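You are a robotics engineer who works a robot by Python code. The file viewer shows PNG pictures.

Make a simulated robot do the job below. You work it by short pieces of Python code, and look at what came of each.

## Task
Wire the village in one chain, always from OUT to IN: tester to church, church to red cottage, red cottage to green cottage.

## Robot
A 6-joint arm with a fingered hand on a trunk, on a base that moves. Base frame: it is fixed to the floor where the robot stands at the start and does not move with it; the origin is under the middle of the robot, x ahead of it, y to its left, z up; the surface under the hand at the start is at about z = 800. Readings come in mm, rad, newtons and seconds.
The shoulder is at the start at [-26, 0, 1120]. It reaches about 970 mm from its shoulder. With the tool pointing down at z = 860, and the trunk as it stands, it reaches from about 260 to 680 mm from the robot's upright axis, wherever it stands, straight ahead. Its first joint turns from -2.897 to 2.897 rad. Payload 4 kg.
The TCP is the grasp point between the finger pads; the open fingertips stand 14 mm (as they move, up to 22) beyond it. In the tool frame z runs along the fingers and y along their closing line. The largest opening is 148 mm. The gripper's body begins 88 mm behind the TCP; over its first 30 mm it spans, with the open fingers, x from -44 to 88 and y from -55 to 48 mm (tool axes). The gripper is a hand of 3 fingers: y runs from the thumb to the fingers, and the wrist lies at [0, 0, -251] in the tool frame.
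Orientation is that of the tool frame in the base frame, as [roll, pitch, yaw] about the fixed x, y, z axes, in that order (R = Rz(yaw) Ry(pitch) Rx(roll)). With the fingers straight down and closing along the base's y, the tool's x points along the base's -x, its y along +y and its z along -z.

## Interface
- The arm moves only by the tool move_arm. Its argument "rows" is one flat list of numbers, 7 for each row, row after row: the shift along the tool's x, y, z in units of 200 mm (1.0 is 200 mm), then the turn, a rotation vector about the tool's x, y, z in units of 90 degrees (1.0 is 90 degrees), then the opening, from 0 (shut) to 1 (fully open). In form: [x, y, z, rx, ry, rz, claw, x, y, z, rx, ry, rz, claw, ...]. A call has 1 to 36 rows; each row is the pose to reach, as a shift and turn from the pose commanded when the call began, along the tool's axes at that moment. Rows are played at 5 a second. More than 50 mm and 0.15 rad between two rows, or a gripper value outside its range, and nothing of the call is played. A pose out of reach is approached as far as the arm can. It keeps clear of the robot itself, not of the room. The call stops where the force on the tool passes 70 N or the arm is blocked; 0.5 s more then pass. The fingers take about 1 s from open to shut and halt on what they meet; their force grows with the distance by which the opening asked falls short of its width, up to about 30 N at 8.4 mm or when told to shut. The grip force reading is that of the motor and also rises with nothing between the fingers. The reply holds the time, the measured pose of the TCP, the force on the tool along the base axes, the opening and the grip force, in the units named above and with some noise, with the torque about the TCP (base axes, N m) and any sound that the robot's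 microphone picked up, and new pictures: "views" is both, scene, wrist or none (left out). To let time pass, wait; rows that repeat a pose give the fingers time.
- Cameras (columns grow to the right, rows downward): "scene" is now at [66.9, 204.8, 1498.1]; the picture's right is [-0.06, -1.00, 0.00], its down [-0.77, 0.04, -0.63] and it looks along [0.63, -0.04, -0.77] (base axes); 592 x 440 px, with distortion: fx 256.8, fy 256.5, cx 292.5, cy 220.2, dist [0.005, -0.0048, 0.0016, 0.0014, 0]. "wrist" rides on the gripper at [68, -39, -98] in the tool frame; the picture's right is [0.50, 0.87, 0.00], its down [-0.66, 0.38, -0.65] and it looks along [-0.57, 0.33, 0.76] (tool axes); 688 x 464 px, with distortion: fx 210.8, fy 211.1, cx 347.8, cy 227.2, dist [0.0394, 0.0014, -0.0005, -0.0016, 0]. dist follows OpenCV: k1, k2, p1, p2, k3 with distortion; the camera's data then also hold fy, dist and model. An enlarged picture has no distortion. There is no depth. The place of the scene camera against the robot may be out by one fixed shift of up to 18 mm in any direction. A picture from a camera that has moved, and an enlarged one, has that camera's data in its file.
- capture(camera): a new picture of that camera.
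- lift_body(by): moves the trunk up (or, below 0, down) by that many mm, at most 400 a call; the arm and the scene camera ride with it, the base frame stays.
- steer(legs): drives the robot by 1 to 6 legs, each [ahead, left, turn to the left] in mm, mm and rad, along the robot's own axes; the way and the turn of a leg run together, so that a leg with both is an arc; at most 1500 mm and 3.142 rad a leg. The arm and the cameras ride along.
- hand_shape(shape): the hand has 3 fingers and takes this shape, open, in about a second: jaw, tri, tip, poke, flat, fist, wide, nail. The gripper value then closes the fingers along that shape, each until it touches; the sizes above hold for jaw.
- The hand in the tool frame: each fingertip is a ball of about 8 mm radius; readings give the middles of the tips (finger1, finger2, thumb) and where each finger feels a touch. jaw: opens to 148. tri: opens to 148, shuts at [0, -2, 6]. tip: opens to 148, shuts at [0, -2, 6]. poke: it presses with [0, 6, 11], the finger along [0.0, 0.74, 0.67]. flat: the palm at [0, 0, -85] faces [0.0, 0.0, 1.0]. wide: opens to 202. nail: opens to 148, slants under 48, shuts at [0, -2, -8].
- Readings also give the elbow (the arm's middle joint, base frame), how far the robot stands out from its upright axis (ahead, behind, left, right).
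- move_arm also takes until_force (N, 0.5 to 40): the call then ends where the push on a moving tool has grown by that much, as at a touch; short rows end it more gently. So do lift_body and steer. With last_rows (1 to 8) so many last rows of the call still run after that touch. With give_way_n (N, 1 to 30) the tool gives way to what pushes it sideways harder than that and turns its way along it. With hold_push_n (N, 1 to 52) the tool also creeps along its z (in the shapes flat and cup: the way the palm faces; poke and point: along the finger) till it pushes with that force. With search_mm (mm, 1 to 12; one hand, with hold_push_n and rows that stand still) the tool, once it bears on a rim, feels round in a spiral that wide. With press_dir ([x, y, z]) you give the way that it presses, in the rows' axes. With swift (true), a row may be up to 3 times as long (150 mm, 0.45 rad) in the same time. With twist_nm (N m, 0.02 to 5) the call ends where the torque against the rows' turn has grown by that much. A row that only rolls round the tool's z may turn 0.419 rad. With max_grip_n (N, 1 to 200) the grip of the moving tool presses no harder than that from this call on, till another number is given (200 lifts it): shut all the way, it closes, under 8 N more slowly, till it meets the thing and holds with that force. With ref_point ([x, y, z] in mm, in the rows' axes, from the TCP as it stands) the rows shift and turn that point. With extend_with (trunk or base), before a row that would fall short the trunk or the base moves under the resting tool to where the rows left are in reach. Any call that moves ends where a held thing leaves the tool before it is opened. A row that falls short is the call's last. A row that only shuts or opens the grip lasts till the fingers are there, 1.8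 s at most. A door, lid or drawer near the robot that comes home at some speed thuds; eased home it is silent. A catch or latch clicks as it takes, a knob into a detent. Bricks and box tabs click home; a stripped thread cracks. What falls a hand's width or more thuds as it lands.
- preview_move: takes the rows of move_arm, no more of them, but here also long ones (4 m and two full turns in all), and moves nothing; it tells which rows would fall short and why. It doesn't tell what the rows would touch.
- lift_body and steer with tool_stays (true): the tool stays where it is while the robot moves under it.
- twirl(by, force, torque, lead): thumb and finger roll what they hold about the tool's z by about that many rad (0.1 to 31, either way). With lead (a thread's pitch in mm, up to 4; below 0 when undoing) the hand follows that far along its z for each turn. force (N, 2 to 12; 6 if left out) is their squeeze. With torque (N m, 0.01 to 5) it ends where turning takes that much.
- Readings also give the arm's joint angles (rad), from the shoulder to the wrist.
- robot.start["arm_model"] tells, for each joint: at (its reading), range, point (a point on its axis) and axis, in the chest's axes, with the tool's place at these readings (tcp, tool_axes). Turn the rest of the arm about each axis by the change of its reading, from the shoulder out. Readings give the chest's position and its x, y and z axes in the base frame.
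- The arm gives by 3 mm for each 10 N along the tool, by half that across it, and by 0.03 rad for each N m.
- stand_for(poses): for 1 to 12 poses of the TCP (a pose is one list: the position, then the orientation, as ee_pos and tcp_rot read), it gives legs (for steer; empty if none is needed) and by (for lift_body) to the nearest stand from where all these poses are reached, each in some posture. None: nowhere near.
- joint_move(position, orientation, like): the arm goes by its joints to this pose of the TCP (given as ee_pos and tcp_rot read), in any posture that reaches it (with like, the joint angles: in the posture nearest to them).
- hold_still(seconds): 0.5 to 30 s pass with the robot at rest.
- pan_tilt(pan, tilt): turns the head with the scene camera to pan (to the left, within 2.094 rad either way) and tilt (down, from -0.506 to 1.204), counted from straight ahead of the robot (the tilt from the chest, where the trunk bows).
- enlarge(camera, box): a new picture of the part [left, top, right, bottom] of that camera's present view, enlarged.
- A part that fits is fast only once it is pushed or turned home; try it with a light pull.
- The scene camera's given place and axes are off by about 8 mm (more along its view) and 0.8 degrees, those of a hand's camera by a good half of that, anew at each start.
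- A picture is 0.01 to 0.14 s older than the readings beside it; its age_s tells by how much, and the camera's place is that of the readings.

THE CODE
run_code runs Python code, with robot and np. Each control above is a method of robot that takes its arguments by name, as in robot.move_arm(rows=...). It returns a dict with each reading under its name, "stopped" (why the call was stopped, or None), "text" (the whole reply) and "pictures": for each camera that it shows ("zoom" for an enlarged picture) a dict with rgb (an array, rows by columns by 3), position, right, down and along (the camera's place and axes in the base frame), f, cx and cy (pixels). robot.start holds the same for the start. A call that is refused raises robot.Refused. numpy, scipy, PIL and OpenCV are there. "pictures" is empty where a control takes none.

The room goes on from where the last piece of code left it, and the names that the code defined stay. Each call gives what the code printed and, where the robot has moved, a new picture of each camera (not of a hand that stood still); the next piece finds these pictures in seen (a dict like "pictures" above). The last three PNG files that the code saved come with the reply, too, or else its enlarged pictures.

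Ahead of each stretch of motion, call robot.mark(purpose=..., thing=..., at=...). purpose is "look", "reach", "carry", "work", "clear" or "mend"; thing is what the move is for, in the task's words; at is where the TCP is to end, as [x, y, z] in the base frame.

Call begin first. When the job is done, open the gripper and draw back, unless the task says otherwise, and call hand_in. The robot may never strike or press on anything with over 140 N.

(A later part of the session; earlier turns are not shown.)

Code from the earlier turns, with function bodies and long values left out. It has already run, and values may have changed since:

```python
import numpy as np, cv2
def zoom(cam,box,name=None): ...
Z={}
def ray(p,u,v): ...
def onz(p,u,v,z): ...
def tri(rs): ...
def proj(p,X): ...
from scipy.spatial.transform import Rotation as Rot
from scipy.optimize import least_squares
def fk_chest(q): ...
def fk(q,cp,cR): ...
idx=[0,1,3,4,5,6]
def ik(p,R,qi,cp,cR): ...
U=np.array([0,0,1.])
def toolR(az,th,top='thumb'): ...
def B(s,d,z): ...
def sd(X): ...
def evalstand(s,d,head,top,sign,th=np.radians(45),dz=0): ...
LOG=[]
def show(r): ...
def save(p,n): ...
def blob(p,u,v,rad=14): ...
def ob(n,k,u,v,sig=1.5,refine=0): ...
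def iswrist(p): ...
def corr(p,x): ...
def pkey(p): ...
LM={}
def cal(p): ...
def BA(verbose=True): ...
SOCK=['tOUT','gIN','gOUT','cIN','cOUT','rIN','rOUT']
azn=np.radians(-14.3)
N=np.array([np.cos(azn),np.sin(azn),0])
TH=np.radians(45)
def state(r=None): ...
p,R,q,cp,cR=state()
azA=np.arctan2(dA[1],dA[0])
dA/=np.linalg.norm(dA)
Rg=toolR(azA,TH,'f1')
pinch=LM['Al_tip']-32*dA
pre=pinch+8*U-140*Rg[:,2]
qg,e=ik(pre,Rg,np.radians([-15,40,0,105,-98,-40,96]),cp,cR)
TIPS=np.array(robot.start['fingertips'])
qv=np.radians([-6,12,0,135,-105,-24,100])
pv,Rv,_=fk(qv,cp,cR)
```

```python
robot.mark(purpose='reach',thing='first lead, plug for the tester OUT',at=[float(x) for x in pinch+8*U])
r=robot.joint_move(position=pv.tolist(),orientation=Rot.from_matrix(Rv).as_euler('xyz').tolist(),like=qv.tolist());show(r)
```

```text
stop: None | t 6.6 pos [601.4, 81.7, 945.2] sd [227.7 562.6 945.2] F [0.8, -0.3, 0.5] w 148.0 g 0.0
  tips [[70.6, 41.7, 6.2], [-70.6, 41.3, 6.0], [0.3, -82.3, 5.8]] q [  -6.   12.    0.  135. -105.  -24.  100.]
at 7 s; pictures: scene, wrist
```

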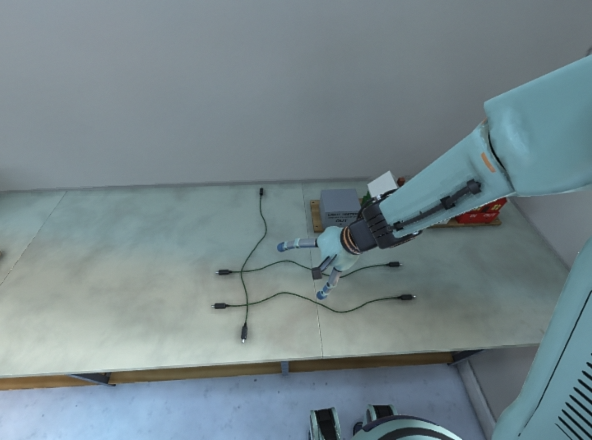

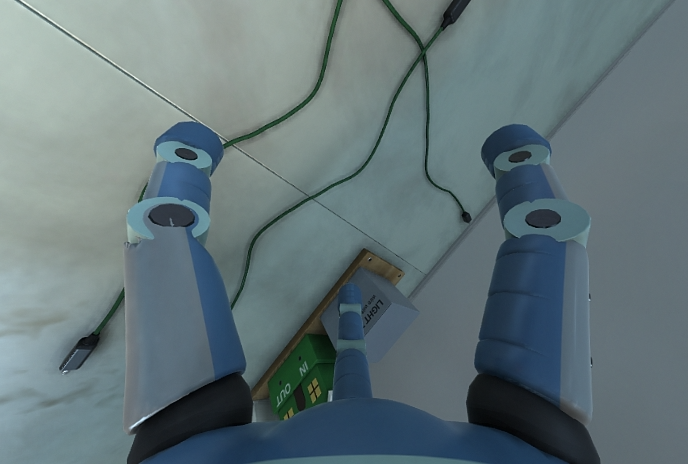

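```python
Z['w3a']=zoom('wrist',[320,235,440,335],'a')
Z['w3b']=zoom('wrist',[245,325,365,425],'b')
Z['w3c']=zoom('wrist',[30,305,140,395],'c')
Z['w3d']=zoom('wrist',[400,0,500,70])
Z['w3f']=zoom('wrist',[420,180,510,245])
Z['s3h']=zoom('scene',[265,215,375,310])
```

```text
at 7 s; pictures: a.png, b.png, c.png
```

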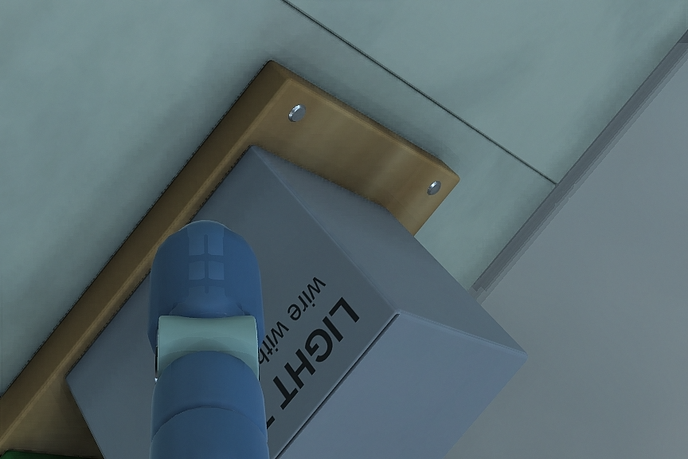

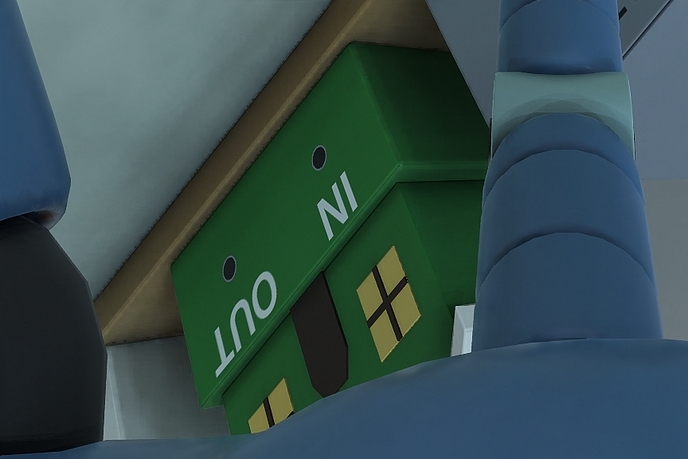

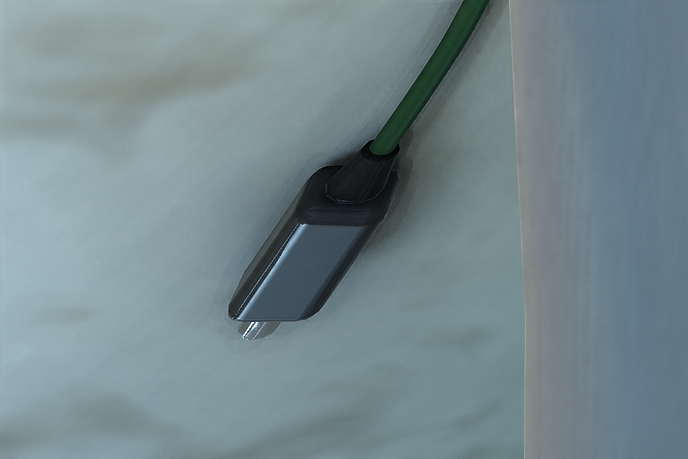

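```python
save(Z['w3d'],'a');save(Z['s3h'],'b');save(Z['w3f'],'c')
```

```text
at 7 s; pictures: a.png, b.png, c.png
```

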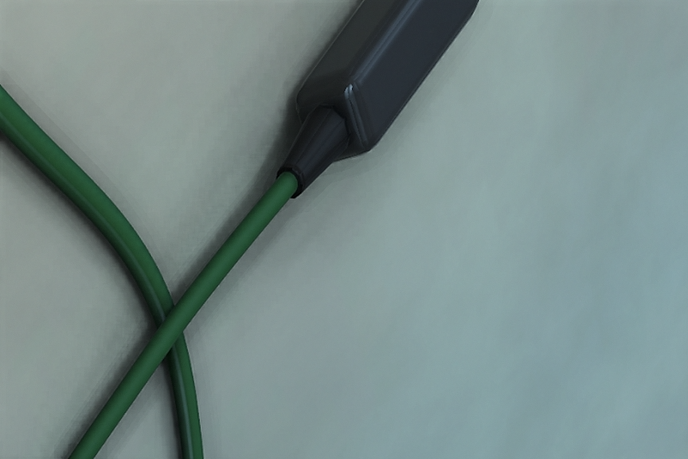

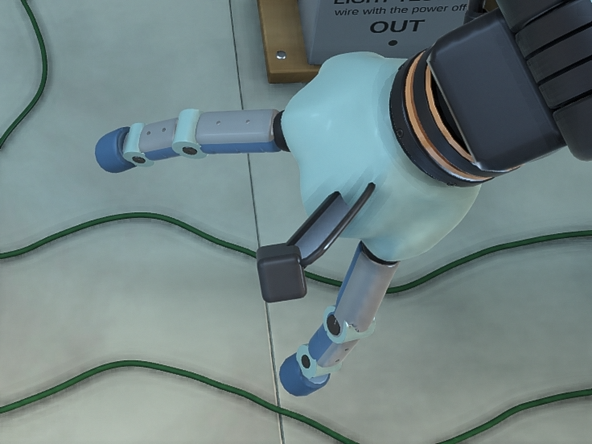

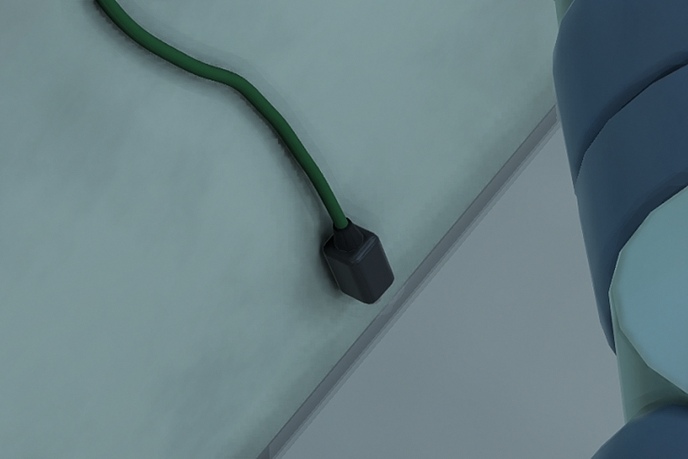

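```python
ob('screwL','w3a',296,113);ob('screwLb','w3a',434,187);ob('tc1','w3a',398,312)
ob('gIN','w3b',319,158,refine=18);ob('gOUT','w3b',229.5,268.5,refine=18)
ob('Br_boot','w3c',380,149,2.5);ob('Al_boot','w3d',289,181,2.5)
ob('screwL','s3h',281,57);ob('tOUT','s3h',393,43,refine=8)
ob('Cf_boot','w3f',341,224,2.5);ob('Cf_boot','t',277,132,2.5)
ob('xAC','w3d',172,328,4);ob('xAC','s2l',302,57,2);ob('xAC','l',290,102,2)
BA()
from scipy.spatial.transform import Slerp
from scipy.interpolate import CubicSpline, PchipInterpolator
CMD={}
def cur():
    p,R,*_=state();return p,R
def rows_for(poses,base=None):
    p0,R0=base or cur();out=[]
    for p,R,w in poses:
        out+=list(R0.T@(p-p0)/200)+list(Rot.from_matrix(R0.T@R).as_rotvec()/(np.pi/2))+[float(np.clip(w/148,0,1))]
    return [float(x) for x in out]
def path(wps,w0,step=40,astep=.125,base=None,ease=True):
    """smooth path through waypoints (p,R,w)"""
    p0,R0=base or cur()
    P=np.array([p0]+[w[0] for w in wps]);Rs=Rot.from_matrix([R0]+[w[1] for w in wps]);W=np.array([w0]+[w[2] for w in wps])
    seg=[max(np.linalg.norm(P[i+1]-P[i])/step,(Rs[i+1]*Rs[i].inv()).magnitude()/astep,.3) for i in range(len(P)-1)]
    t=np.r_[0,np.cumsum(seg)]
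    sp=PchipInterpolator(t,P) if len(P)>2 else (lambda x:P[0]+(P[1]-P[0])*x/t[-1])
    sl=Slerp(t,Rs)
    n=int(np.ceil(t[-1]))+(2 if ease else 0)
    while True:
        v=np.ones(n)
        if ease and n>=4: v[0]=.5;v[-1]=.35;v[-2]=.7
        ts=np.minimum(np.cumsum(v)/v.sum()*t[-1],t[-1])
        out=[(sp(x),sl(x).as_matrix(),float(np.interp(x,t,W))) for x in ts]
        pp=[(p0,R0,0)]+out
        if all(np.linalg.norm(a[0]-b[0])<48 and Rot.from_matrix(a[1].T@b[1]).magnitude()<.145 for a,b in zip(pp,pp[1:])): return out
        n+=1
def check(poses,every=1):
    p,R,q,cp,cR=state()
    for i,(pp,RR,w) in enumerate(poses):
        q,e=ik(pp,RR,q,cp,cR)
        if i%every==0 or i==len(poses)-1: print(i,sd(pp),np.round(np.degrees(q[idx])),round(e,3),round(w))
```

```text
w [-3.5 -1.9  0.5] [0.47, 0.44, -0.24] +- [1.6 2.  3.3] [0.13, 0.16, 0.17]
s [-10.3  11.9   3. ] [0.12, 0.47, -0.14] +- [2.6 3.5 4.1] rms 0.2823161879336764
Al_boot [706.5 283.3 806.2] sd [449.  614.6 806.2] +- [2.7 2.1 3.7]
Al_tip [717.4 330.8 806.3] sd [497.7 613.5 806.3] +- [3.1 2.3 3.7]
Ar_boot [ 593.7 -162.5  806.5] sd [-10.8 615.5 806.5] +- [1.7 1.  3.7]
Ar_tip [ 581.7 -209.8  806.3] sd [-59.6 615.5 806.3] +- [1.6 1.  3.7]
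Bl_boot [607.3 306.3 806.3] sd [446.8 512.8 806.3] +- [2.8 2.3 3.7]
Bl_tip [619.6 353.6 806.2] sd [495.7 513.1 806.2] +- [3.  2.5 3.7]
Br_boot [ 494.  -138.8  806.3] sd [-12.5 513.  806.3] +- [1.6 1.1 3.7]
Br_tip [ 481.5 -186.9  806.4] sd [-62.2 512.7 806.4] +- [1.6 1.1 3.7]
Cf_boot [994.5 133.  802.3] sd [374.5 930.8 802.3] +- [8.  1.7 5.5]
cIN [ 689.5 -351.8  836.5] sd [-170.6  755.   836.5] +- [1.6 0.8 3.7]
cOUT [ 676.3 -404.2  836.5] sd [-224.6  755.2  836.5] +- [1.6 1.  3.7]
gIN [ 727.1 -201.4  836.5] sd [-15.6 754.3 836.5] +- [1.6 0.7 3.7]
gOUT [ 713.9 -253.8  836.5] sd [-69.6 754.5 836.5] +- [1.6 0.7 3.7]
rIN [ 651.7 -502.3  836.5] sd [-325.8  755.6  836.5] +- [1.8 1.3 3.8]
rOUT [ 638.6 -554.7  836.5] sd [-379.8  755.8  836.5] +- [1.9 1.4 3.7]
screw [ 634.6 -613.3  814.2] sd [-437.6  766.4  814.2] +- [2.4 1.9 3.9]
screwL [783.9 -11.3 815.1] sd [182.7 762.4 815.1] +- [3.2 1.5 4.4]
screwLb [891.6 -38.3 814. ] sd [183.1 873.4 814. ] +- [3.9 1.6 4.5]
tOUT [757.2 -82.  836.5] sd [107.6 754.  836.5] +- [1.9 0.9 3.7]
tc1 [772.3 -27.8 897.3] sd [163.8 755.3 897.3] +- [2.1 1.  3.6]
tc2 [ 743.6 -137.1  898.1] sd [ 50.8 754.4 898.1] +- [1.9 0.9 3.7]
xAC [702.2 258.3 801.2] sd [423.8 616.6 801.2] +- [2.9 2.1 4. ]
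at 7 s; pictures: none, as the robot has not moved
```

```python
dA=LM['Al_tip']-LM['Al_boot'];azA=np.arctan2(dA[1],dA[0]);dA[2]=0;dA/=np.linalg.norm(dA)
Rg=toolR(azA,TH,'f1')
pinch=LM['Al_tip']-32*dA
pre=pinch+2*dA+13*U-25*dA+35*U
ps=path([(pre,Rg,32)],148);check(ps,2)
r=robot.move_arm(rows=rows_for(ps),views='both');show(r)
```

```text
0 [244.1 566.6 938.3] [  -7.   14.  133. -104.  -25.   99.] 0.0 139
2 [309.8 582.5 910.5] [-13.  24. 126. -98. -29.  95.] 0.0 104
4 [375.4 598.5 882.7] [-17.  33. 116. -97. -34.  95.] 0.0 68
6 [431.2 612.  859.1] [-20.  42. 106. -99. -39.  97.] 0.0 38
7 [442.7 614.8 854.3] [-21.  43. 104. -99. -40.  98.] 0.0 32
stop: None | t 8.7 pos [706.4, 277.1, 852.7] sd [443.  616.1 852.7] F [0.0, 0.1, -0.8] w 45.0 g 0.1
  tips [[23.4, 13.2, 6.0], [-23.3, 13.3, 6.5], [-0.1, -35.8, 6.6]] q [-21.  44.   0. 104. -99. -39.  97.]
  > joints allow a turn about the tool's z of: [1.222, -4.712]
at 9 s; pictures: scene, wrist
```

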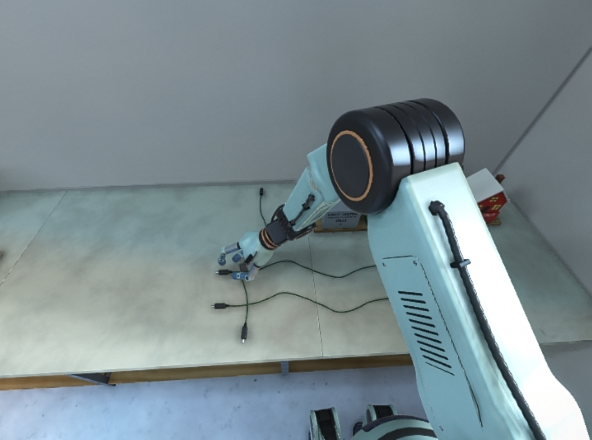

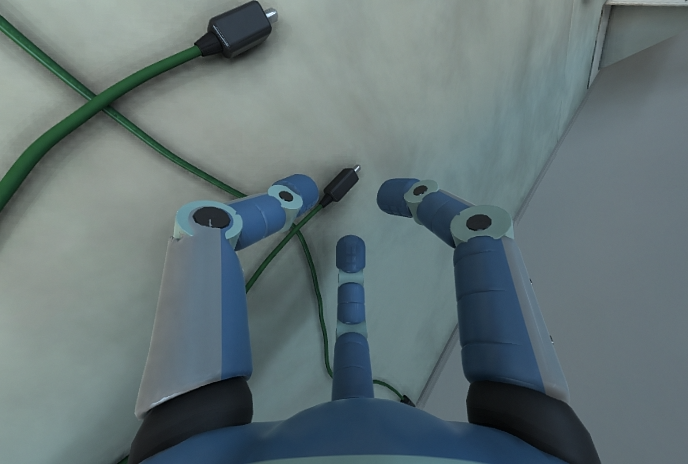

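```python
r=robot.capture(camera='wrist');print(r['text'])
Z['w4a']=zoom('wrist',[265,140,445,275],'a')
Z['w4b']=zoom('wrist',[180,0,295,75],'b')
Z['s4']=zoom('scene',[200,225,290,300],'c')
```

```text
taken
at 9 s; pictures: a.png, b.png, c.png
```

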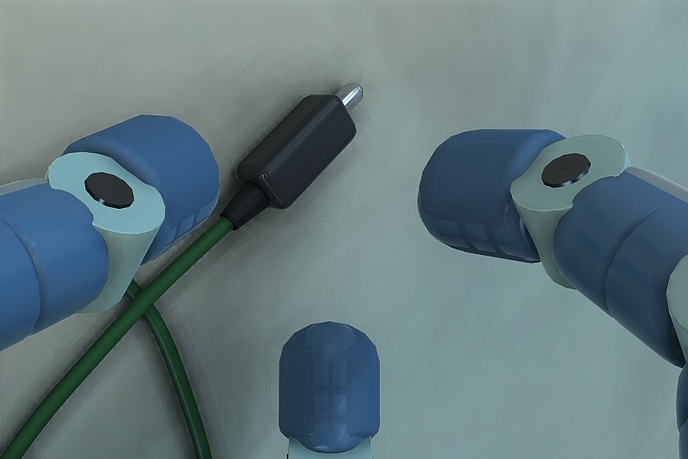

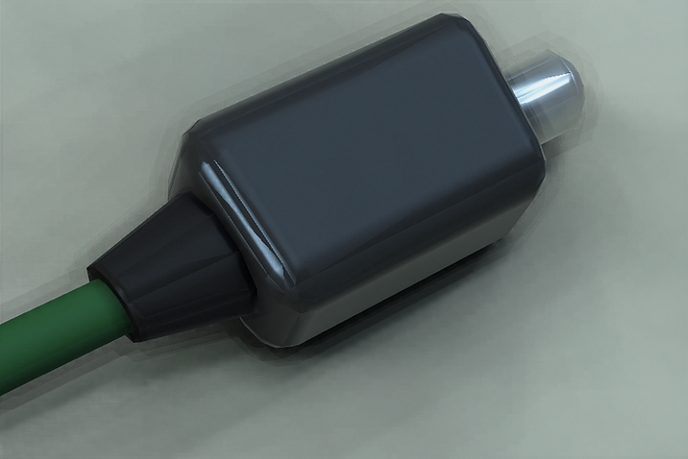

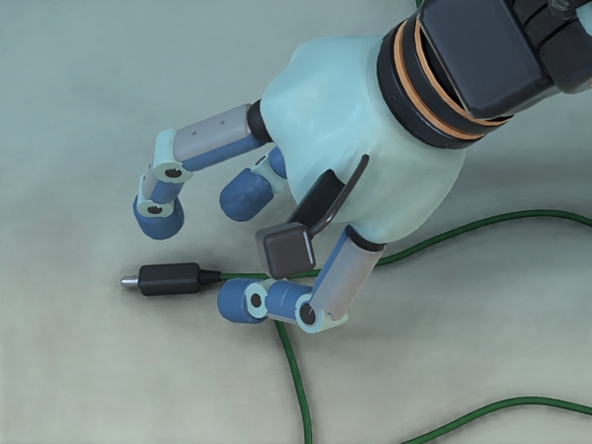

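```python
r=robot.hold_still(seconds=0.5);show(r)
ob('Al_tip','w4a',359,86.5,3);ob('Al_boot','w4a',228,222,2.5);ob('Bl_boot','w4b',110,303,8);ob('Bl_tip','w4b',570,88,12)
ob('Al_tip','s4',121,282);ob('Al_boot','s4',220,276);ob('xAC','w4a',143,298,5)
BA()
def circ(img,p,X,rad,col):
    c=proj(p,X);dist=(np.array(X)-p['position'])@p['along']
    cv2.circle(img,(int(c[0]*16),int(c[1]*16)),int(p['f']*rad/dist*16),col,1,cv2.LINE_AA,4)
def tipsov(k,n):
    p,R=cur();img=Z[k]['rgb'].copy();P=cal(Z[k])
    for t in LOG[-1]['fingertips']: circ(img,P,p+R@np.array(t),8,(255,255,0))
    save(img,n)
tipsov('w4a','a');tipsov('s4','b')
```

```text
stop: None | t 9.3 pos [706.5, 276.8, 852.8] sd [442.7 616.2 852.8] F [-0.5, -0.6, 1.1] w 29.4 g 0.0
  tips [[9.9, 6.1, 2.1], [-10.9, 5.1, 2.0], [0.1, -19.3, 2.6]] q [-21.  44.   0. 104. -98. -39.  97.]
  > mean force: [-0.11, -0.44, -0.13]
w [-3.2 -2.   0.1] [0.44, 0.44, -0.15] +- [1.5 1.5 2. ] [0.12, 0.14, 0.12]
s [-11.1  11.4   1.8] [0.14, 0.5, -0.02] +- [1.9 3.4 2.5] rms 0.2963025690951302
Al_boot [707.8 284.2 806.3] sd [450.2 615.7 806.3] +- [1.5 1.5 2.7]
Al_tip [719.2 331.7 806.5] sd [499.1 615.  806.5] +- [1.6 1.8 2.6]
Ar_boot [ 593.8 -162.2  806.7] sd [-10.5 615.5 806.7] +- [1.3 1.  2.7]
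Ar_tip [ 581.6 -209.6  806.5] sd [-59.4 615.4 806.5] +- [1.3 0.9 2.6]
Bl_boot [608.  307.2 806.7] sd [447.9 513.3 806.7] +- [1.4 1.6 2.6]
Bl_tip [621.3 354.7 806.1] sd [497.1 514.4 806.1] +- [1.5 1.8 2.6]
Br_boot [ 494.  -138.3  806.4] sd [-12.  512.8 806.4] +- [1.1 0.9 2.6]
Br_tip [ 481.4 -186.5  806.5] sd [-61.8 512.5 806.5] +- [1.2 1.  2.6]
Cf_boot [995.5 133.  802.9] sd [374.7 931.8 802.9] +- [7.6 1.5 4.7]
cIN [ 689.1 -351.8  836.7] sd [-170.7  754.7  836.7] +- [1.4 0.8 2.7]
cOUT [ 675.8 -404.2  836.7] sd [-224.7  754.7  836.7] +- [1.4 1.  2.7]
gIN [ 727.1 -201.4  836.8] sd [-15.6 754.3 836.8] +- [1.2 0.7 2.7]
gOUT [ 713.8 -253.8  836.7] sd [-69.6 754.4 836.7] +- [1.3 0.7 2.7]
rIN [ 650.9 -502.2  836.7] sd [-325.8  754.7  836.7] +- [1.6 1.3 2.8]
rOUT [ 637.6 -554.5  836.7] sd [-379.9  754.8  836.7] +- [1.7 1.3 2.7]
screw [ 633.5 -613.   814.5] sd [-437.5  765.2  814.5] +- [2.1 1.9 3. ]
screwL [784.4 -11.2 815.5] sd [182.9 762.9 815.5] +- [2.7 1.4 3.6]
screwLb [892.2 -38.4 814.4] sd [183.2 874.  814.4] +- [3.5 1.5 3.5]
tOUT [757.6 -81.9 836.8] sd [107.8 754.3 836.8] +- [1.3 0.8 2.8]
tc1 [772.7 -27.8 897.8] sd [163.9 755.6 897.8] +- [1.5 0.9 2.6]
tc2 [ 743.7 -137.1  898.4] sd [ 50.8 754.6 898.4] +- [1.5 0.8 2.7]
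xAC [703.2 259.2 801.2] sd [424.8 617.4 801.2] +- [1.9 1.6 3.1]
at 9 s; pictures: scene, wrist, a.png, b.png
```

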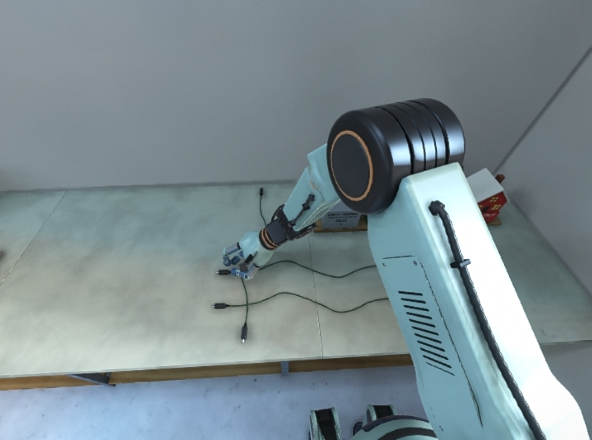

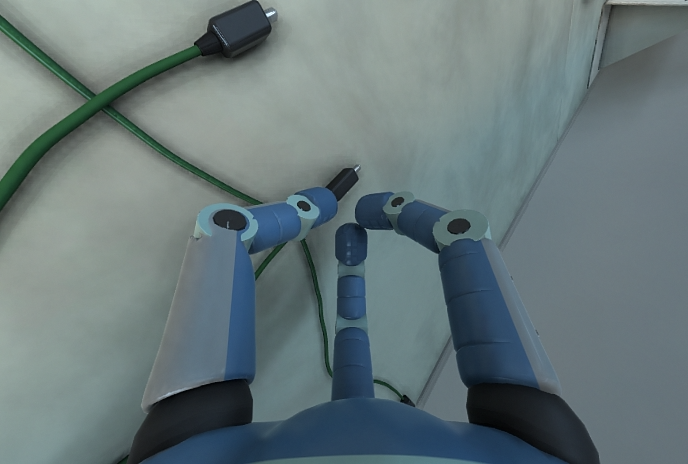

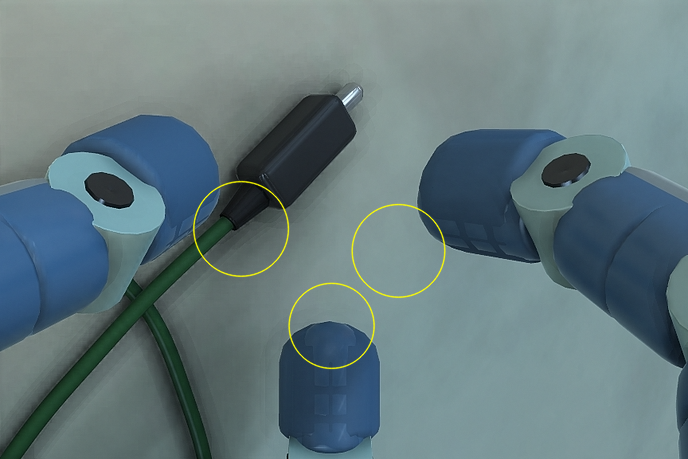

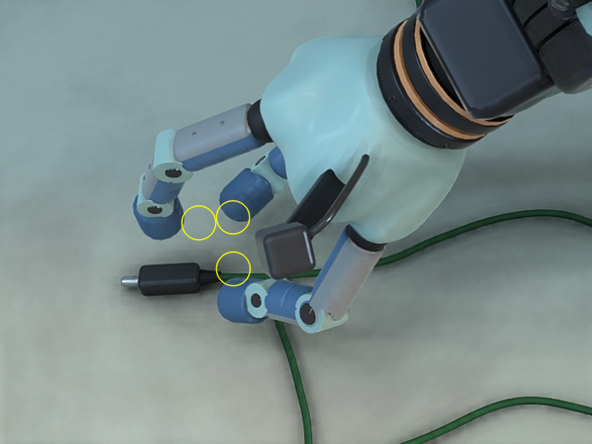

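```python
r=robot.hold_still(seconds=1.0);show(r)
Z['w5a']=zoom('wrist',[265,140,445,275])
Z['s5']=zoom('scene',[200,225,290,300])
tipsov('w5a','a');tipsov('s5','b')
```

```text
stop: None | t 10.3 pos [706.5, 276.8, 852.9] sd [442.7 616.2 852.9] F [0.1, -0.7, -0.7] w 31.1 g 0.1
  tips [[20.4, 11.9, 5.6], [-20.8, 12.0, 6.6], [-0.5, -23.7, 5.9]] q [-21.  44.   0. 104. -98. -39.  97.]
  > mean force: [0.05, 0.12, -0.13]
at 10 s; pictures: scene, wrist, a.png, b.png
```

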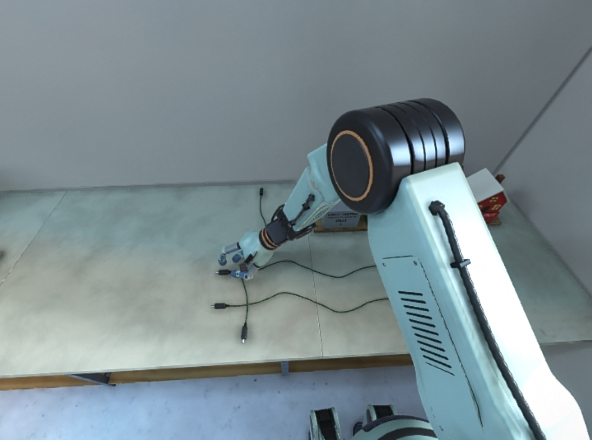

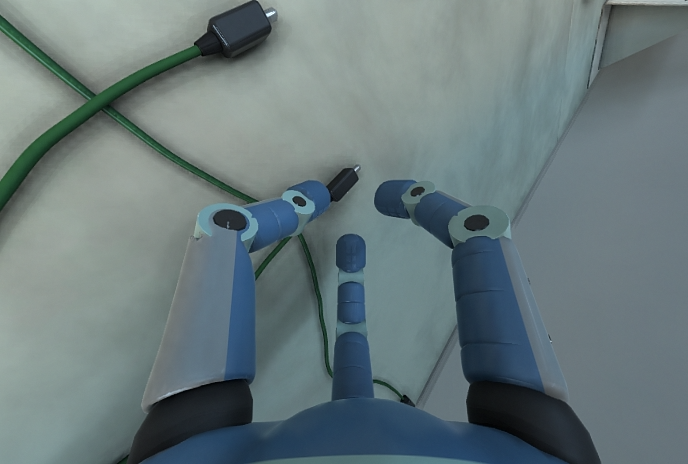

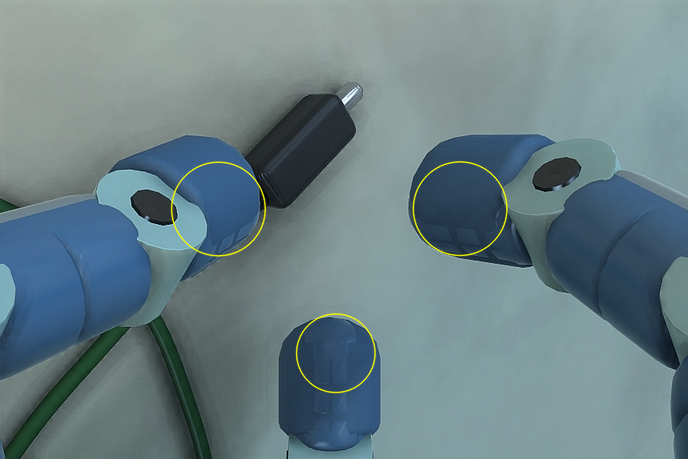

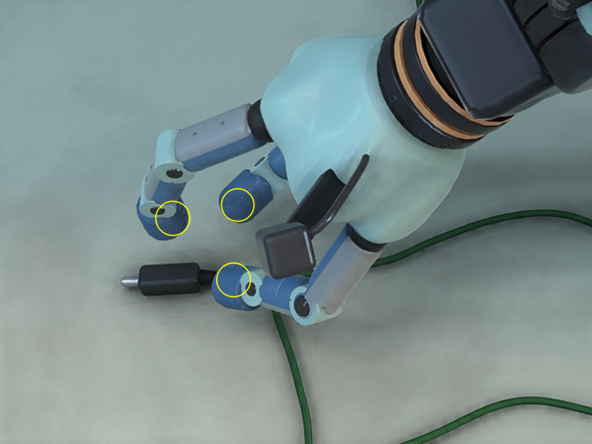

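```python
def sph(n=9):
    pts=[]
    for a in np.linspace(-np.pi/2,np.pi/2,n):
        for b in np.linspace(0,2*np.pi,2*n-2,endpoint=False): pts.append([np.cos(a)*np.cos(b),np.cos(a)*np.sin(b),np.sin(a)])
    return np.array(pts)
SP=sph()
DIM=dict(L=28.,W=14.,H=13.,r=2.,pl=10.,pr=2.75,bl=11.,b0=4.6,b1=3.)
def parts(D=None):
    D=D or DIM;h=np.array([D['L'],D['W'],D['H']])/2-D['r']
    body=np.concatenate([h*np.array([a,b,c])+D['r']*SP for a in(-1,1) for b in(-1,1) for c in(-1,1)])
    an=np.linspace(0,2*np.pi,20,endpoint=False);ring=lambda x,r:np.c_[np.full(20,x),r*np.cos(an),r*np.sin(an)]
    pin=np.r_[ring(D['L']/2,D['pr']),ring(D['L']/2+D['pl']-1.2,D['pr']),ring(D['L']/2+D['pl'],D['pr']-1.1)]
    boot=np.r_[ring(-D['L']/2,D['b0']),ring(-D['L']/2-D['bl'],D['b1'])]
    return body,pin,boot
def projN(P,X):
    X=X-P['position'];z=X@P['along'];return np.c_[P['cx']+P['f']*(X@P['right'])/z,P['cy']+P['f']*(X@P['down'])/z]
from scipy.spatial import ConvexHull
def hulls(P,c,Rp,D=None):
    out=[]
    for pt in parts(D):
        uv=projN(P,c+pt@Rp.T);out.append(ConvexHull(uv))
    return out
def sdist(h,pts): return (pts@h.equations[:,:2].T+h.equations[:,2]).max(1)
def drawplug(img,P,c,Rp,col=(255,255,0)):
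    for h in hulls(P,c,Rp):
        cv2.polylines(img,[(h.points[h.vertices]*16).astype(np.int32)],True,col,1,cv2.LINE_AA,4)
def edgepts(p,P,c,Rp,srch,D=None,usepin=True,excl=None):
    """image edge points near the model's outline; blue fingers are left out"""
    im=cv2.GaussianBlur(p['rgb'].astype(np.float32),(0,0),1.0);hs=hulls(P,c,Rp,D);res=[]
    for j,h in enumerate(hs):
        if j==1 and not usepin: continue
        V=h.points[h.vertices];V=np.r_[V,V[:1]];L=np.r_[0,np.cumsum(np.linalg.norm(np.diff(V,axis=0),axis=1))]
        for s in np.arange(0,L[-1],max(3,L[-1]/90)):
            i=min(np.searchsorted(L,s,'right')-1,len(V)-2);t=(V[i+1]-V[i])/(L[i+1]-L[i]+1e-9);x=V[i]+t*(s-L[i]);n=np.array([t[1],-t[0]])
            if any(sdist(o,x[None])[0]<3 for k,o in enumerate(hs) if k!=j): continue
            ts=np.arange(-srch-3,srch+3.1,.5);xy=x+ts[:,None]*n
            if xy.min()<1 or xy[:,0].max()>im.shape[1]-2 or xy[:,1].max()>im.shape[0]-2: continue
            if excl is not None and excl[int(x[1]),int(x[0])]: continue
            pr=cv2.remap(im,xy[:,:1].astype(np.float32),xy[:,1:].astype(np.float32),cv2.INTER_LINEAR)[:,0]
            g=np.log(pr.mean(1)+8);gr=g[4:]-g[:-4]
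            if j==1: gr=np.abs(gr)
            gr=gr[4:-4];k=np.argmax(gr*np.exp(-.5*(ts[6:-6]/srch)**2))
            if gr[k]<.07: continue
            res.append((j,*(x+ts[6+k]*n)))
    return np.array(res)
def Rplug(a): return Rot.from_euler('ZYX',a).as_matrix()
def fitplug(keys,c,ang,prior,srchs=(10,5,3),free=(),excl=None,verbose=True):
    c0=np.array(c,float);a0=np.array(ang,float);x=np.r_[c0,a0,[DIM[k] for k in free]];prior=np.array(prior,float)
    Ps={k:cal(Z[k]) for k in keys}
    mk=lambda x:{**DIM,**dict(zip(free,x[6:]))}
    for s in srchs:
        E={k:edgepts(Z[k],Ps[k],x[:3],Rplug(x[3:6]),s,mk(x),excl=(excl or {}).get(k)) for k in keys}
        def f(x):
            r=[]
            for k in keys:
                hs=hulls(Ps[k],x[:3],Rplug(x[3:6]),mk(x))
                for j in range(3):
                    e=E[k][E[k][:,0]==j]
                    if len(e): r.append(sdist(hs[j],e[:,1:])/1.5)
            return np.concatenate(r+[3*(x[:6]-np.r_[c0,a0])/prior,[(x[6+i]-DIM[k])/1. for i,k in enumerate(free)]])
        so=least_squares(f,x,loss='soft_l1',f_scale=1,x_scale=np.r_[1,1,1,.02,.02,.02,np.ones(len(free))],diff_step=None);x=so.x
    if verbose: print('c',x[:3],'sd',sd(x[:3]),'ang',np.degrees(x[3:6]),dict(zip(free,x[6:].round(2))),'med',np.median(np.abs(so.fun)).round(2),'n',len(so.fun))
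    return x
def ov(k,x,n):
    img=Z[k]['rgb'].copy();drawplug(img,cal(Z[k]),x[:3],Rplug(x[3:6]));save(img,n)
def initplug(tip,boot):
    d=tip-boot;d[2]=0;d/=np.linalg.norm(d);return (tip+boot)/2+0.5*d,[np.arctan2(d[1],d[0]),0,0]
c_,a_=initplug(LM['Bl_tip'].copy(),LM['Bl_boot'].copy())
xB=fitplug(['w4b'],c_,a_,[3,3,.1,.1,.005,.005],srchs=(25,12,6,4),free=('L','W','H','r','pl','pr','bl','b0','b1'))
DIM0=dict(DIM);DIM.update(zip(('L','W','H','r','pl','pr','bl','b0','b1'),xB[6:]))
ov('w4b',xB,'a')
c_,a_=initplug(LM['Al_tip'].copy(),LM['Al_boot'].copy())
xA=fitplug(['w4a','w3d','s4'],c_,a_,[3,3,3,.1,.005,.005])
ov('w4a',xA,'b');ov('w3d',xA,'c')
```

```text
c [615.2 330.9 806.4] sd [472.6 514.4 806.4] ang [73. -0. -0.] {'L': np.float64(28.77), 'W': np.float64(12.52), 'H': np.float64(15.94), 'r': np.float64(2.63), 'pl': np.float64(10.58), 'pr': np.float64(1.88), 'bl': np.float64(8.71), 'b0': np.float64(4.07), 'b1': np.float64(2.76)} med 0.76 n 171
c [717.4 310.9 800.2] sd [478.5 618.3 800.2] ang [77.3  0.  -0.1] {} med 0.8 n 268
at 10 s; pictures: a.png, b.png, c.png
```

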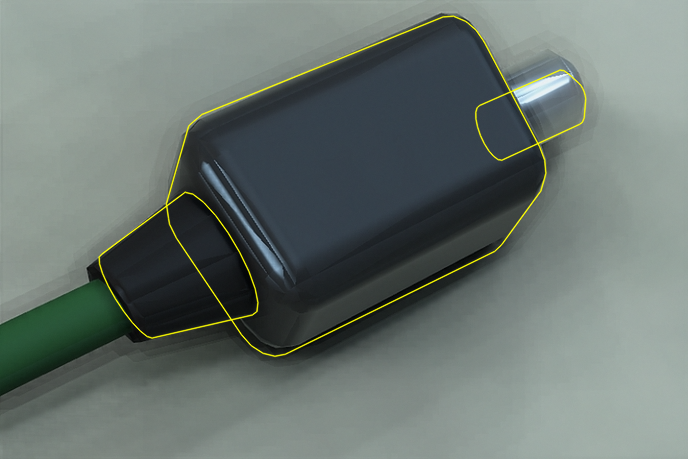

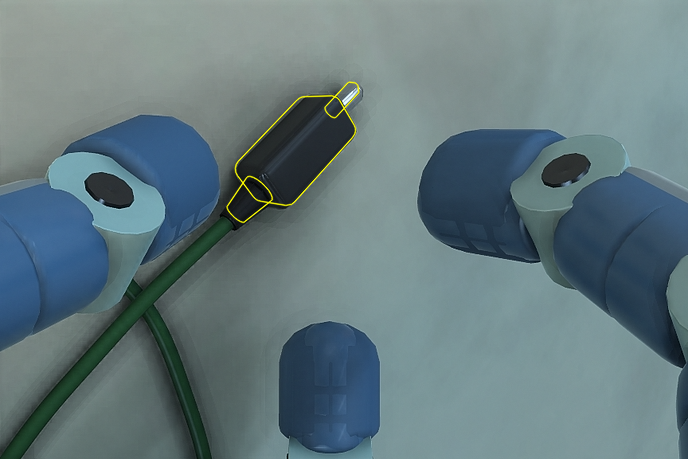

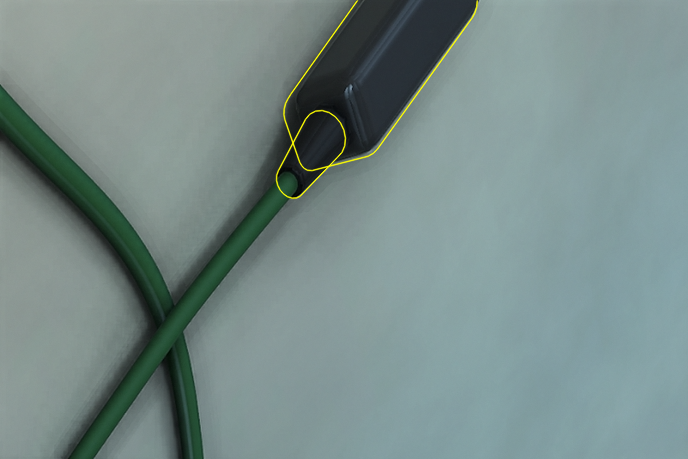

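```python
DIM.update(L=28.5,W=13.,H=13.,r=2.2,pl=10.,pr=2.6,bl=10.,b0=4.2,b1=2.8)
c_,a_=initplug(LM['Al_tip'].copy(),LM['Al_boot'].copy())
xA=fitplug(['w4a','w3d','s4','s2l'],c_,a_,[3,3,.3,.1,.005,.005],free=('L','W','H'),srchs=(6,4,3))
c_,a_=initplug(LM['Br_tip'].copy(),LM['Br_boot'].copy())
xB=fitplug(['w2p','w1','w3c','r'],c_,a_,[3,3,.3,.1,.005,.005],free=('L','W','H'),srchs=(6,4,3))
c_,a_=initplug(LM['Al_tip'].copy(),LM['Al_boot'].copy())
xA=fitplug(['w4a','w3d','s4'],c_,a_,[3,3,.3,.1,.005,.005],srchs=(6,4,3))
ov('w4a',xA,'a');ov('s4',xA,'b');ov('w2p',xB,'c')
```

```text
c [715.3 309.5 804. ] sd [476.6 616.7 804. ] ang [75.9  0.   0. ] {'L': np.float64(28.75), 'W': np.float64(12.29), 'H': np.float64(12.68)} med 0.67 n 348
c [ 487.6 -163.1  805.7] sd [-37.6 512.8 805.7] ang [-104.3    0.1   -0. ] {'L': np.float64(28.18), 'W': np.float64(12.56), 'H': np.float64(12.28)} med 0.66 n 429
c [715.5 309.6 803.8] sd [476.8 616.9 803.8] ang [76.   0.  -0.1] {} med 0.69 n 285
at 10 s; pictures: a.png, b.png, c.png
```

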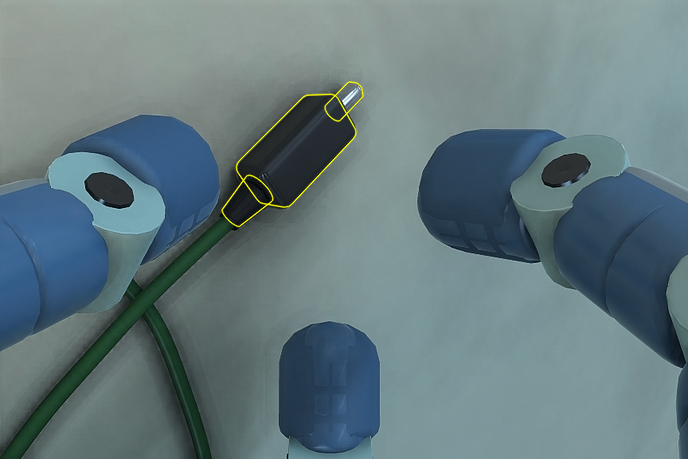

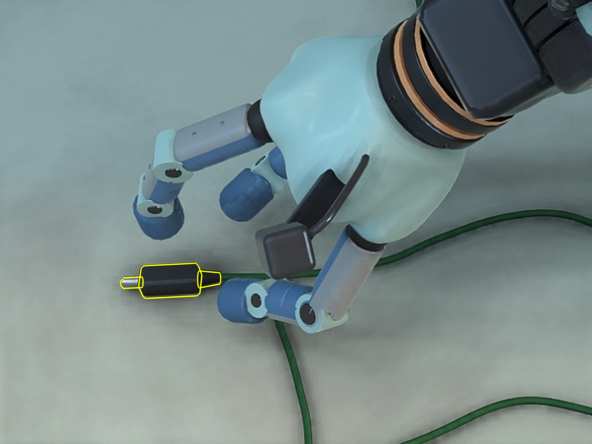

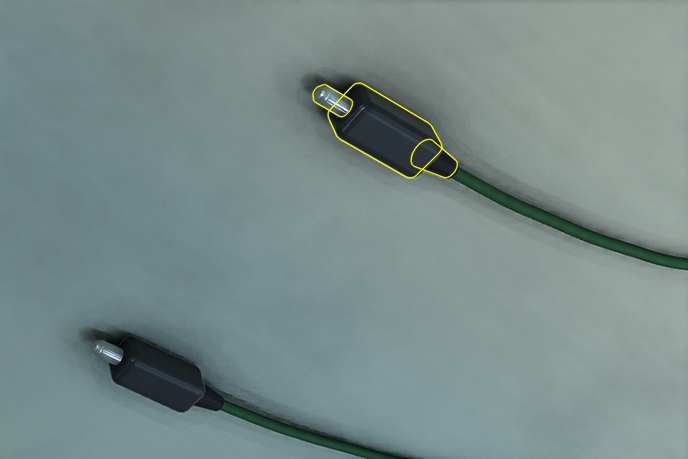

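```python
DIM.update(L=28.3,W=12.3,H=12.3,r=2.0,pl=9.5,pr=2.5,bl=10.,b0=4.2,b1=2.8)
Z['w5']=seen['wrist'];p,R=cur()
for n,a,b,azf in [('th knuckle',(229,220),(302,307),-90),('th distal',(299,201),(254,290),-90),('f1 knuckle',(476,222),(174,173),30),('f1 distal',(417,191),(157,210),30)]:
    X,e=tri([ray(cal(Z['w5']),*a),ray(cal(Z['s5']),*b)]);t=R.T@(X-p);c,s=np.cos(np.radians(azf)),np.sin(np.radians(azf))
    print(n,t,'radial',round(t[0]*c+t[1]*s,1),'tang',round(-t[0]*s+t[1]*c,1),np.round(e,1))
Z['s5z']=zoom('scene',[215,240,265,285],'a')
Z['w5z']=zoom('wrist',[365,160,525,280],'b')
```

```text
th knuckle [ 12.7 -54.8 -44.5] radial 54.8 tang 12.7 [0.5 0.5]
th distal [  9.1 -35.6 -15.2] radial 35.6 tang 9.1 [0.1 0.1]
f1 knuckle [ 49.4  18.7 -39.9] radial 52.2 tang -8.5 [0.1 0.1]
f1 distal [37.9 13.4 -7. ] radial 39.5 tang -7.4 [0.1 0.1]
at 10 s; pictures: a.png, b.png
```

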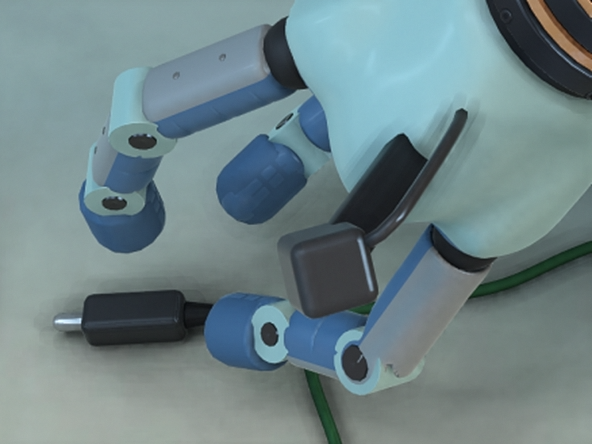

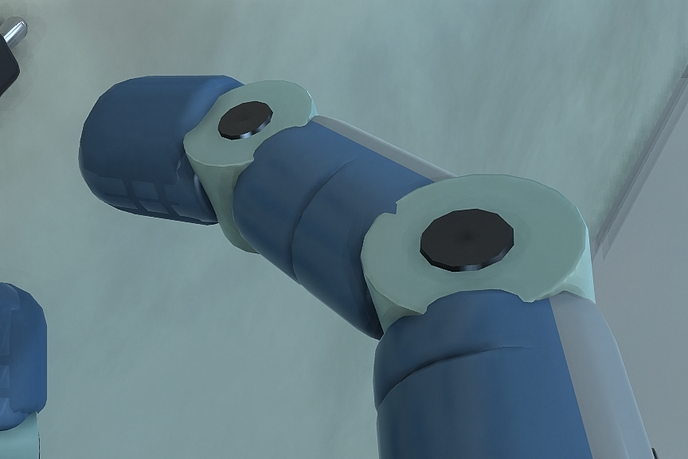

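```python
TH=np.radians(52)
F1=np.array([np.cos(np.pi/6),np.sin(np.pi/6),0])
def tcp_for(pc,R,w):
    """TCP that puts the middle between thumb and finger2 at pc"""
    return pc-R@(-(w/2+8)/2*F1+np.array([0,0,6.]))
BACK=8.0  # pinch this far behind the body's middle
cA=np.array([714.6,309.0,805.]);azA=np.radians(76.0);dA=np.array([np.cos(azA),np.sin(azA),0])
Rg=toolR(azA,TH,'f1')
pc=cA-BACK*dA;pc[2]=808
g0=tcp_for(pc,Rg,16.3)
print(sd(g0))
# open tips hang 2 mm lower than at contact
ps=path([(g0+12*U,Rg,27)],32,step=15,astep=.05)
r=robot.move_arm(rows=rows_for(ps+[ps[-1]]));show(r)
r=robot.move_arm(rows=rows_for([(g0+(12-1.2*i)*U,Rg,27) for i in range(1,14)],base=ps[-1][:2]),until_force=2,views='both');show(r)
p,R=cur()
for t in r['fingertips']: print(sd(p+R@np.array(t)))
Z['w6']=zoom('wrist',[265,140,445,275],'a');Z['s6']=zoom('scene',[200,245,260,295],'b')
```

```text
[468.2 616.2 818.1]
stop: None | t 11.9 pos [711.2, 301.8, 831.0] sd [468.1 614.6 831. ] F [0.1, -0.6, 0.4] w 28.0 g 0.0
  tips [[19.0, 11.9, 6.1], [-19.1, 9.4, 5.5], [-0.7, -21.3, 6.0]] q [-22.  49.   0. 102. -88. -44.  87.]
  > joints allow a turn about the tool's z of: [1.396, -4.538]
stop: stopped in row 10: the force on the tool changed by as much as was asked; the commanded pose now lies on the row's line, as far along as the tool got | t 14.4 pos [710.6, 302.6, 821.2] sd [468.7 613.8 821.2] F [-0.2, -0.1, 1.2] w 27.5 g 0.1
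  tips [[19.0, 11.9, 6.1], [-19.1, 9.4, 5.5], [0.2, -20.8, 6.0]] q [-22.  51.   0. 101. -87. -44.  86.]
  > touch: [-, -, [-5.3, -23.3, 14.5]]
  > joints allow a turn about the tool's z of: [1.396, -4.538]
  > stopped in row 10: the force on the tool changed by as much as was asked; the commanded pose now lies on the row's line, as far along as the tool got
[487.4 614.5 835. ]
[465.9 631.6 808.5]
[467.  595.7 809.4]
at 14 s; pictures: scene, wrist, a.png, b.png
```

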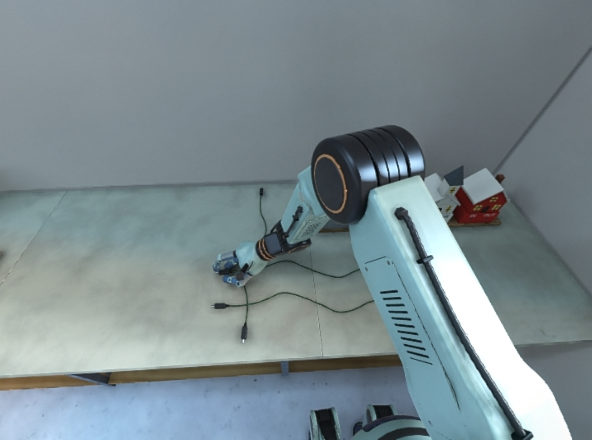

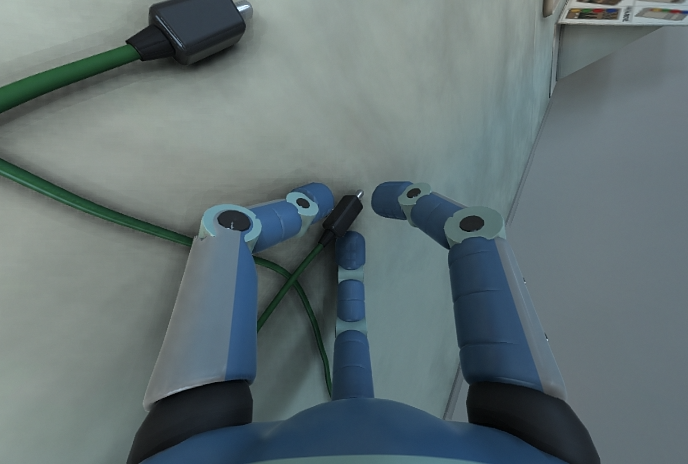

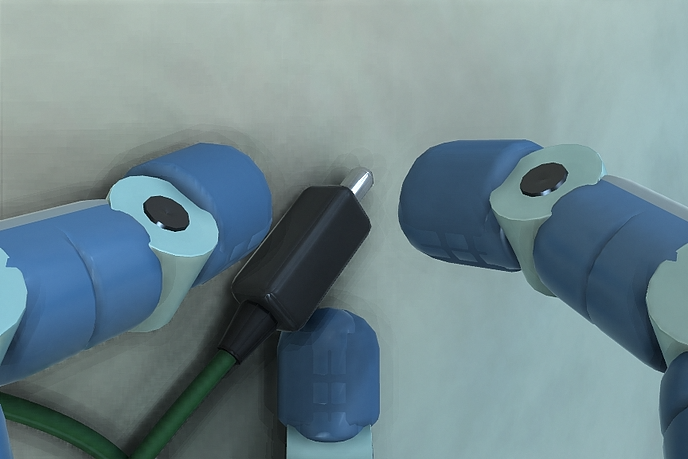

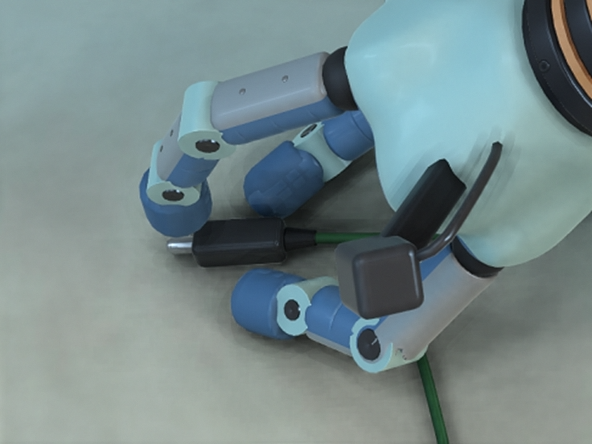

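```python
xA=fitplug(['w6','w4a','s6'],[714.6,309,805.5],[azA,0,0],[3,3,.3,.1,.005,.005],srchs=(8,5,3))
xA1=fitplug(['w6'],[714.6,309,805.5],[azA,0,0],[3,3,.02,.1,.005,.005],srchs=(8,5,3))
ov('w6',xA1,'a');tipsov('w6','b');tipsov('s6','c')
print('tool z,f in sd',sd(R[:,2]*100),sd(R@F1*100))
```

```text
c [714.7 309.2 805.6] sd [476.2 616.2 805.6] ang [76.7 -0.1 -0. ] {} med 0.4 n 359
c [714.8 309.5 805.5] sd [476.5 616.2 805.5] ang [76.9 -0.1 -0. ] {} med 0.44 n 133
tool z,f in sd [ 78.6  -0.5 -61.9] [61.8 -0.5 78.6]
at 14 s; pictures: a.png, b.png, c.png
```

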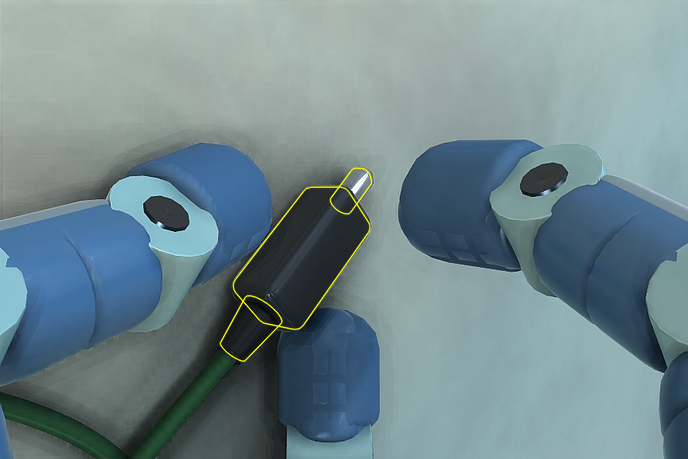

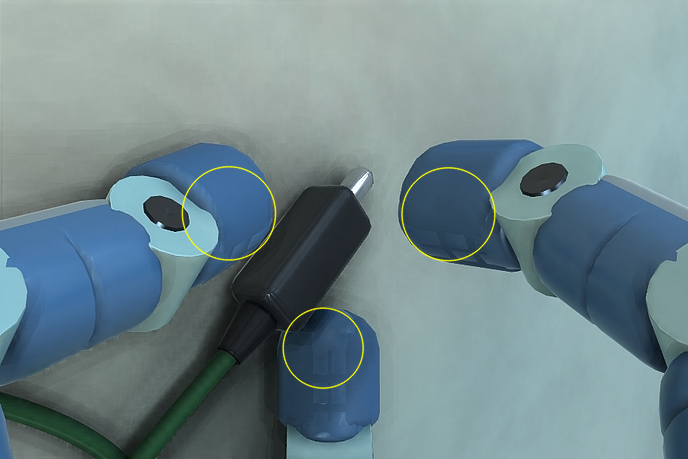

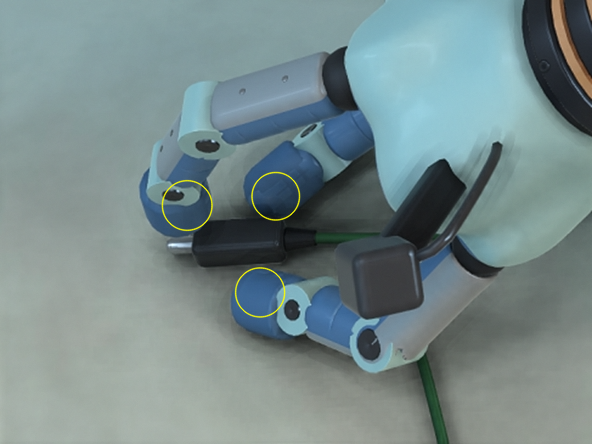

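```python
p,R=cur()
robot.mark(purpose='reach',thing='first lead, plug for the tester OUT',at=[float(x) for x in p+2.3*N-2*U])
ps=[(p+2.3*N+0.2*U,R,27)]+[(p+2.3*N+dz*U,R,w) for dz,w in[(-.2,23.5),(-1,20),(-1.7,16.5),(-2,12.5),(-2,8),(-2,8),(-2,8),(-2,8)]]
r=robot.move_arm(rows=rows_for(ps),views='both');show(r)
def tipsw():
    p,R=cur()
    for t in LOG[-1]['fingertips']: print('   tip',sd(p+R@np.array(t)))
tipsw()
Z['w7']=zoom('wrist',[285,160,420,262],'a');Z['s7']=zoom('scene',[200,245,260,295],'b')
```

```text
stop: None | t 16.9 pos [713.5, 300.8, 819.7] sd [467.7 617.1 819.7] F [0.9, -0.8, 0.5] w 16.1 g 19.8
  tips [[1.5, 1.1, -0.5], [-10.1, 8.2, 4.4], [-0.2, -11.8, 4.1]] q [-21.  51.   0. 101. -87. -45.  87.]
  > mean force: [0.29, 0.38, 1.31]
  > touch: [[-3.2, 1.5, 7.2], [-7.7, 3.9, 3.9], [-1.4, -8.2, 4.5]]
  > joints allow a turn about the tool's z of: [1.396, -4.538]
   tip [468.5 617.3 821.5]
   tip [468.4 629.2 813.3]
   tip [467.1 607.  812.4]
at 17 s; pictures: scene, wrist, a.png, b.png
```

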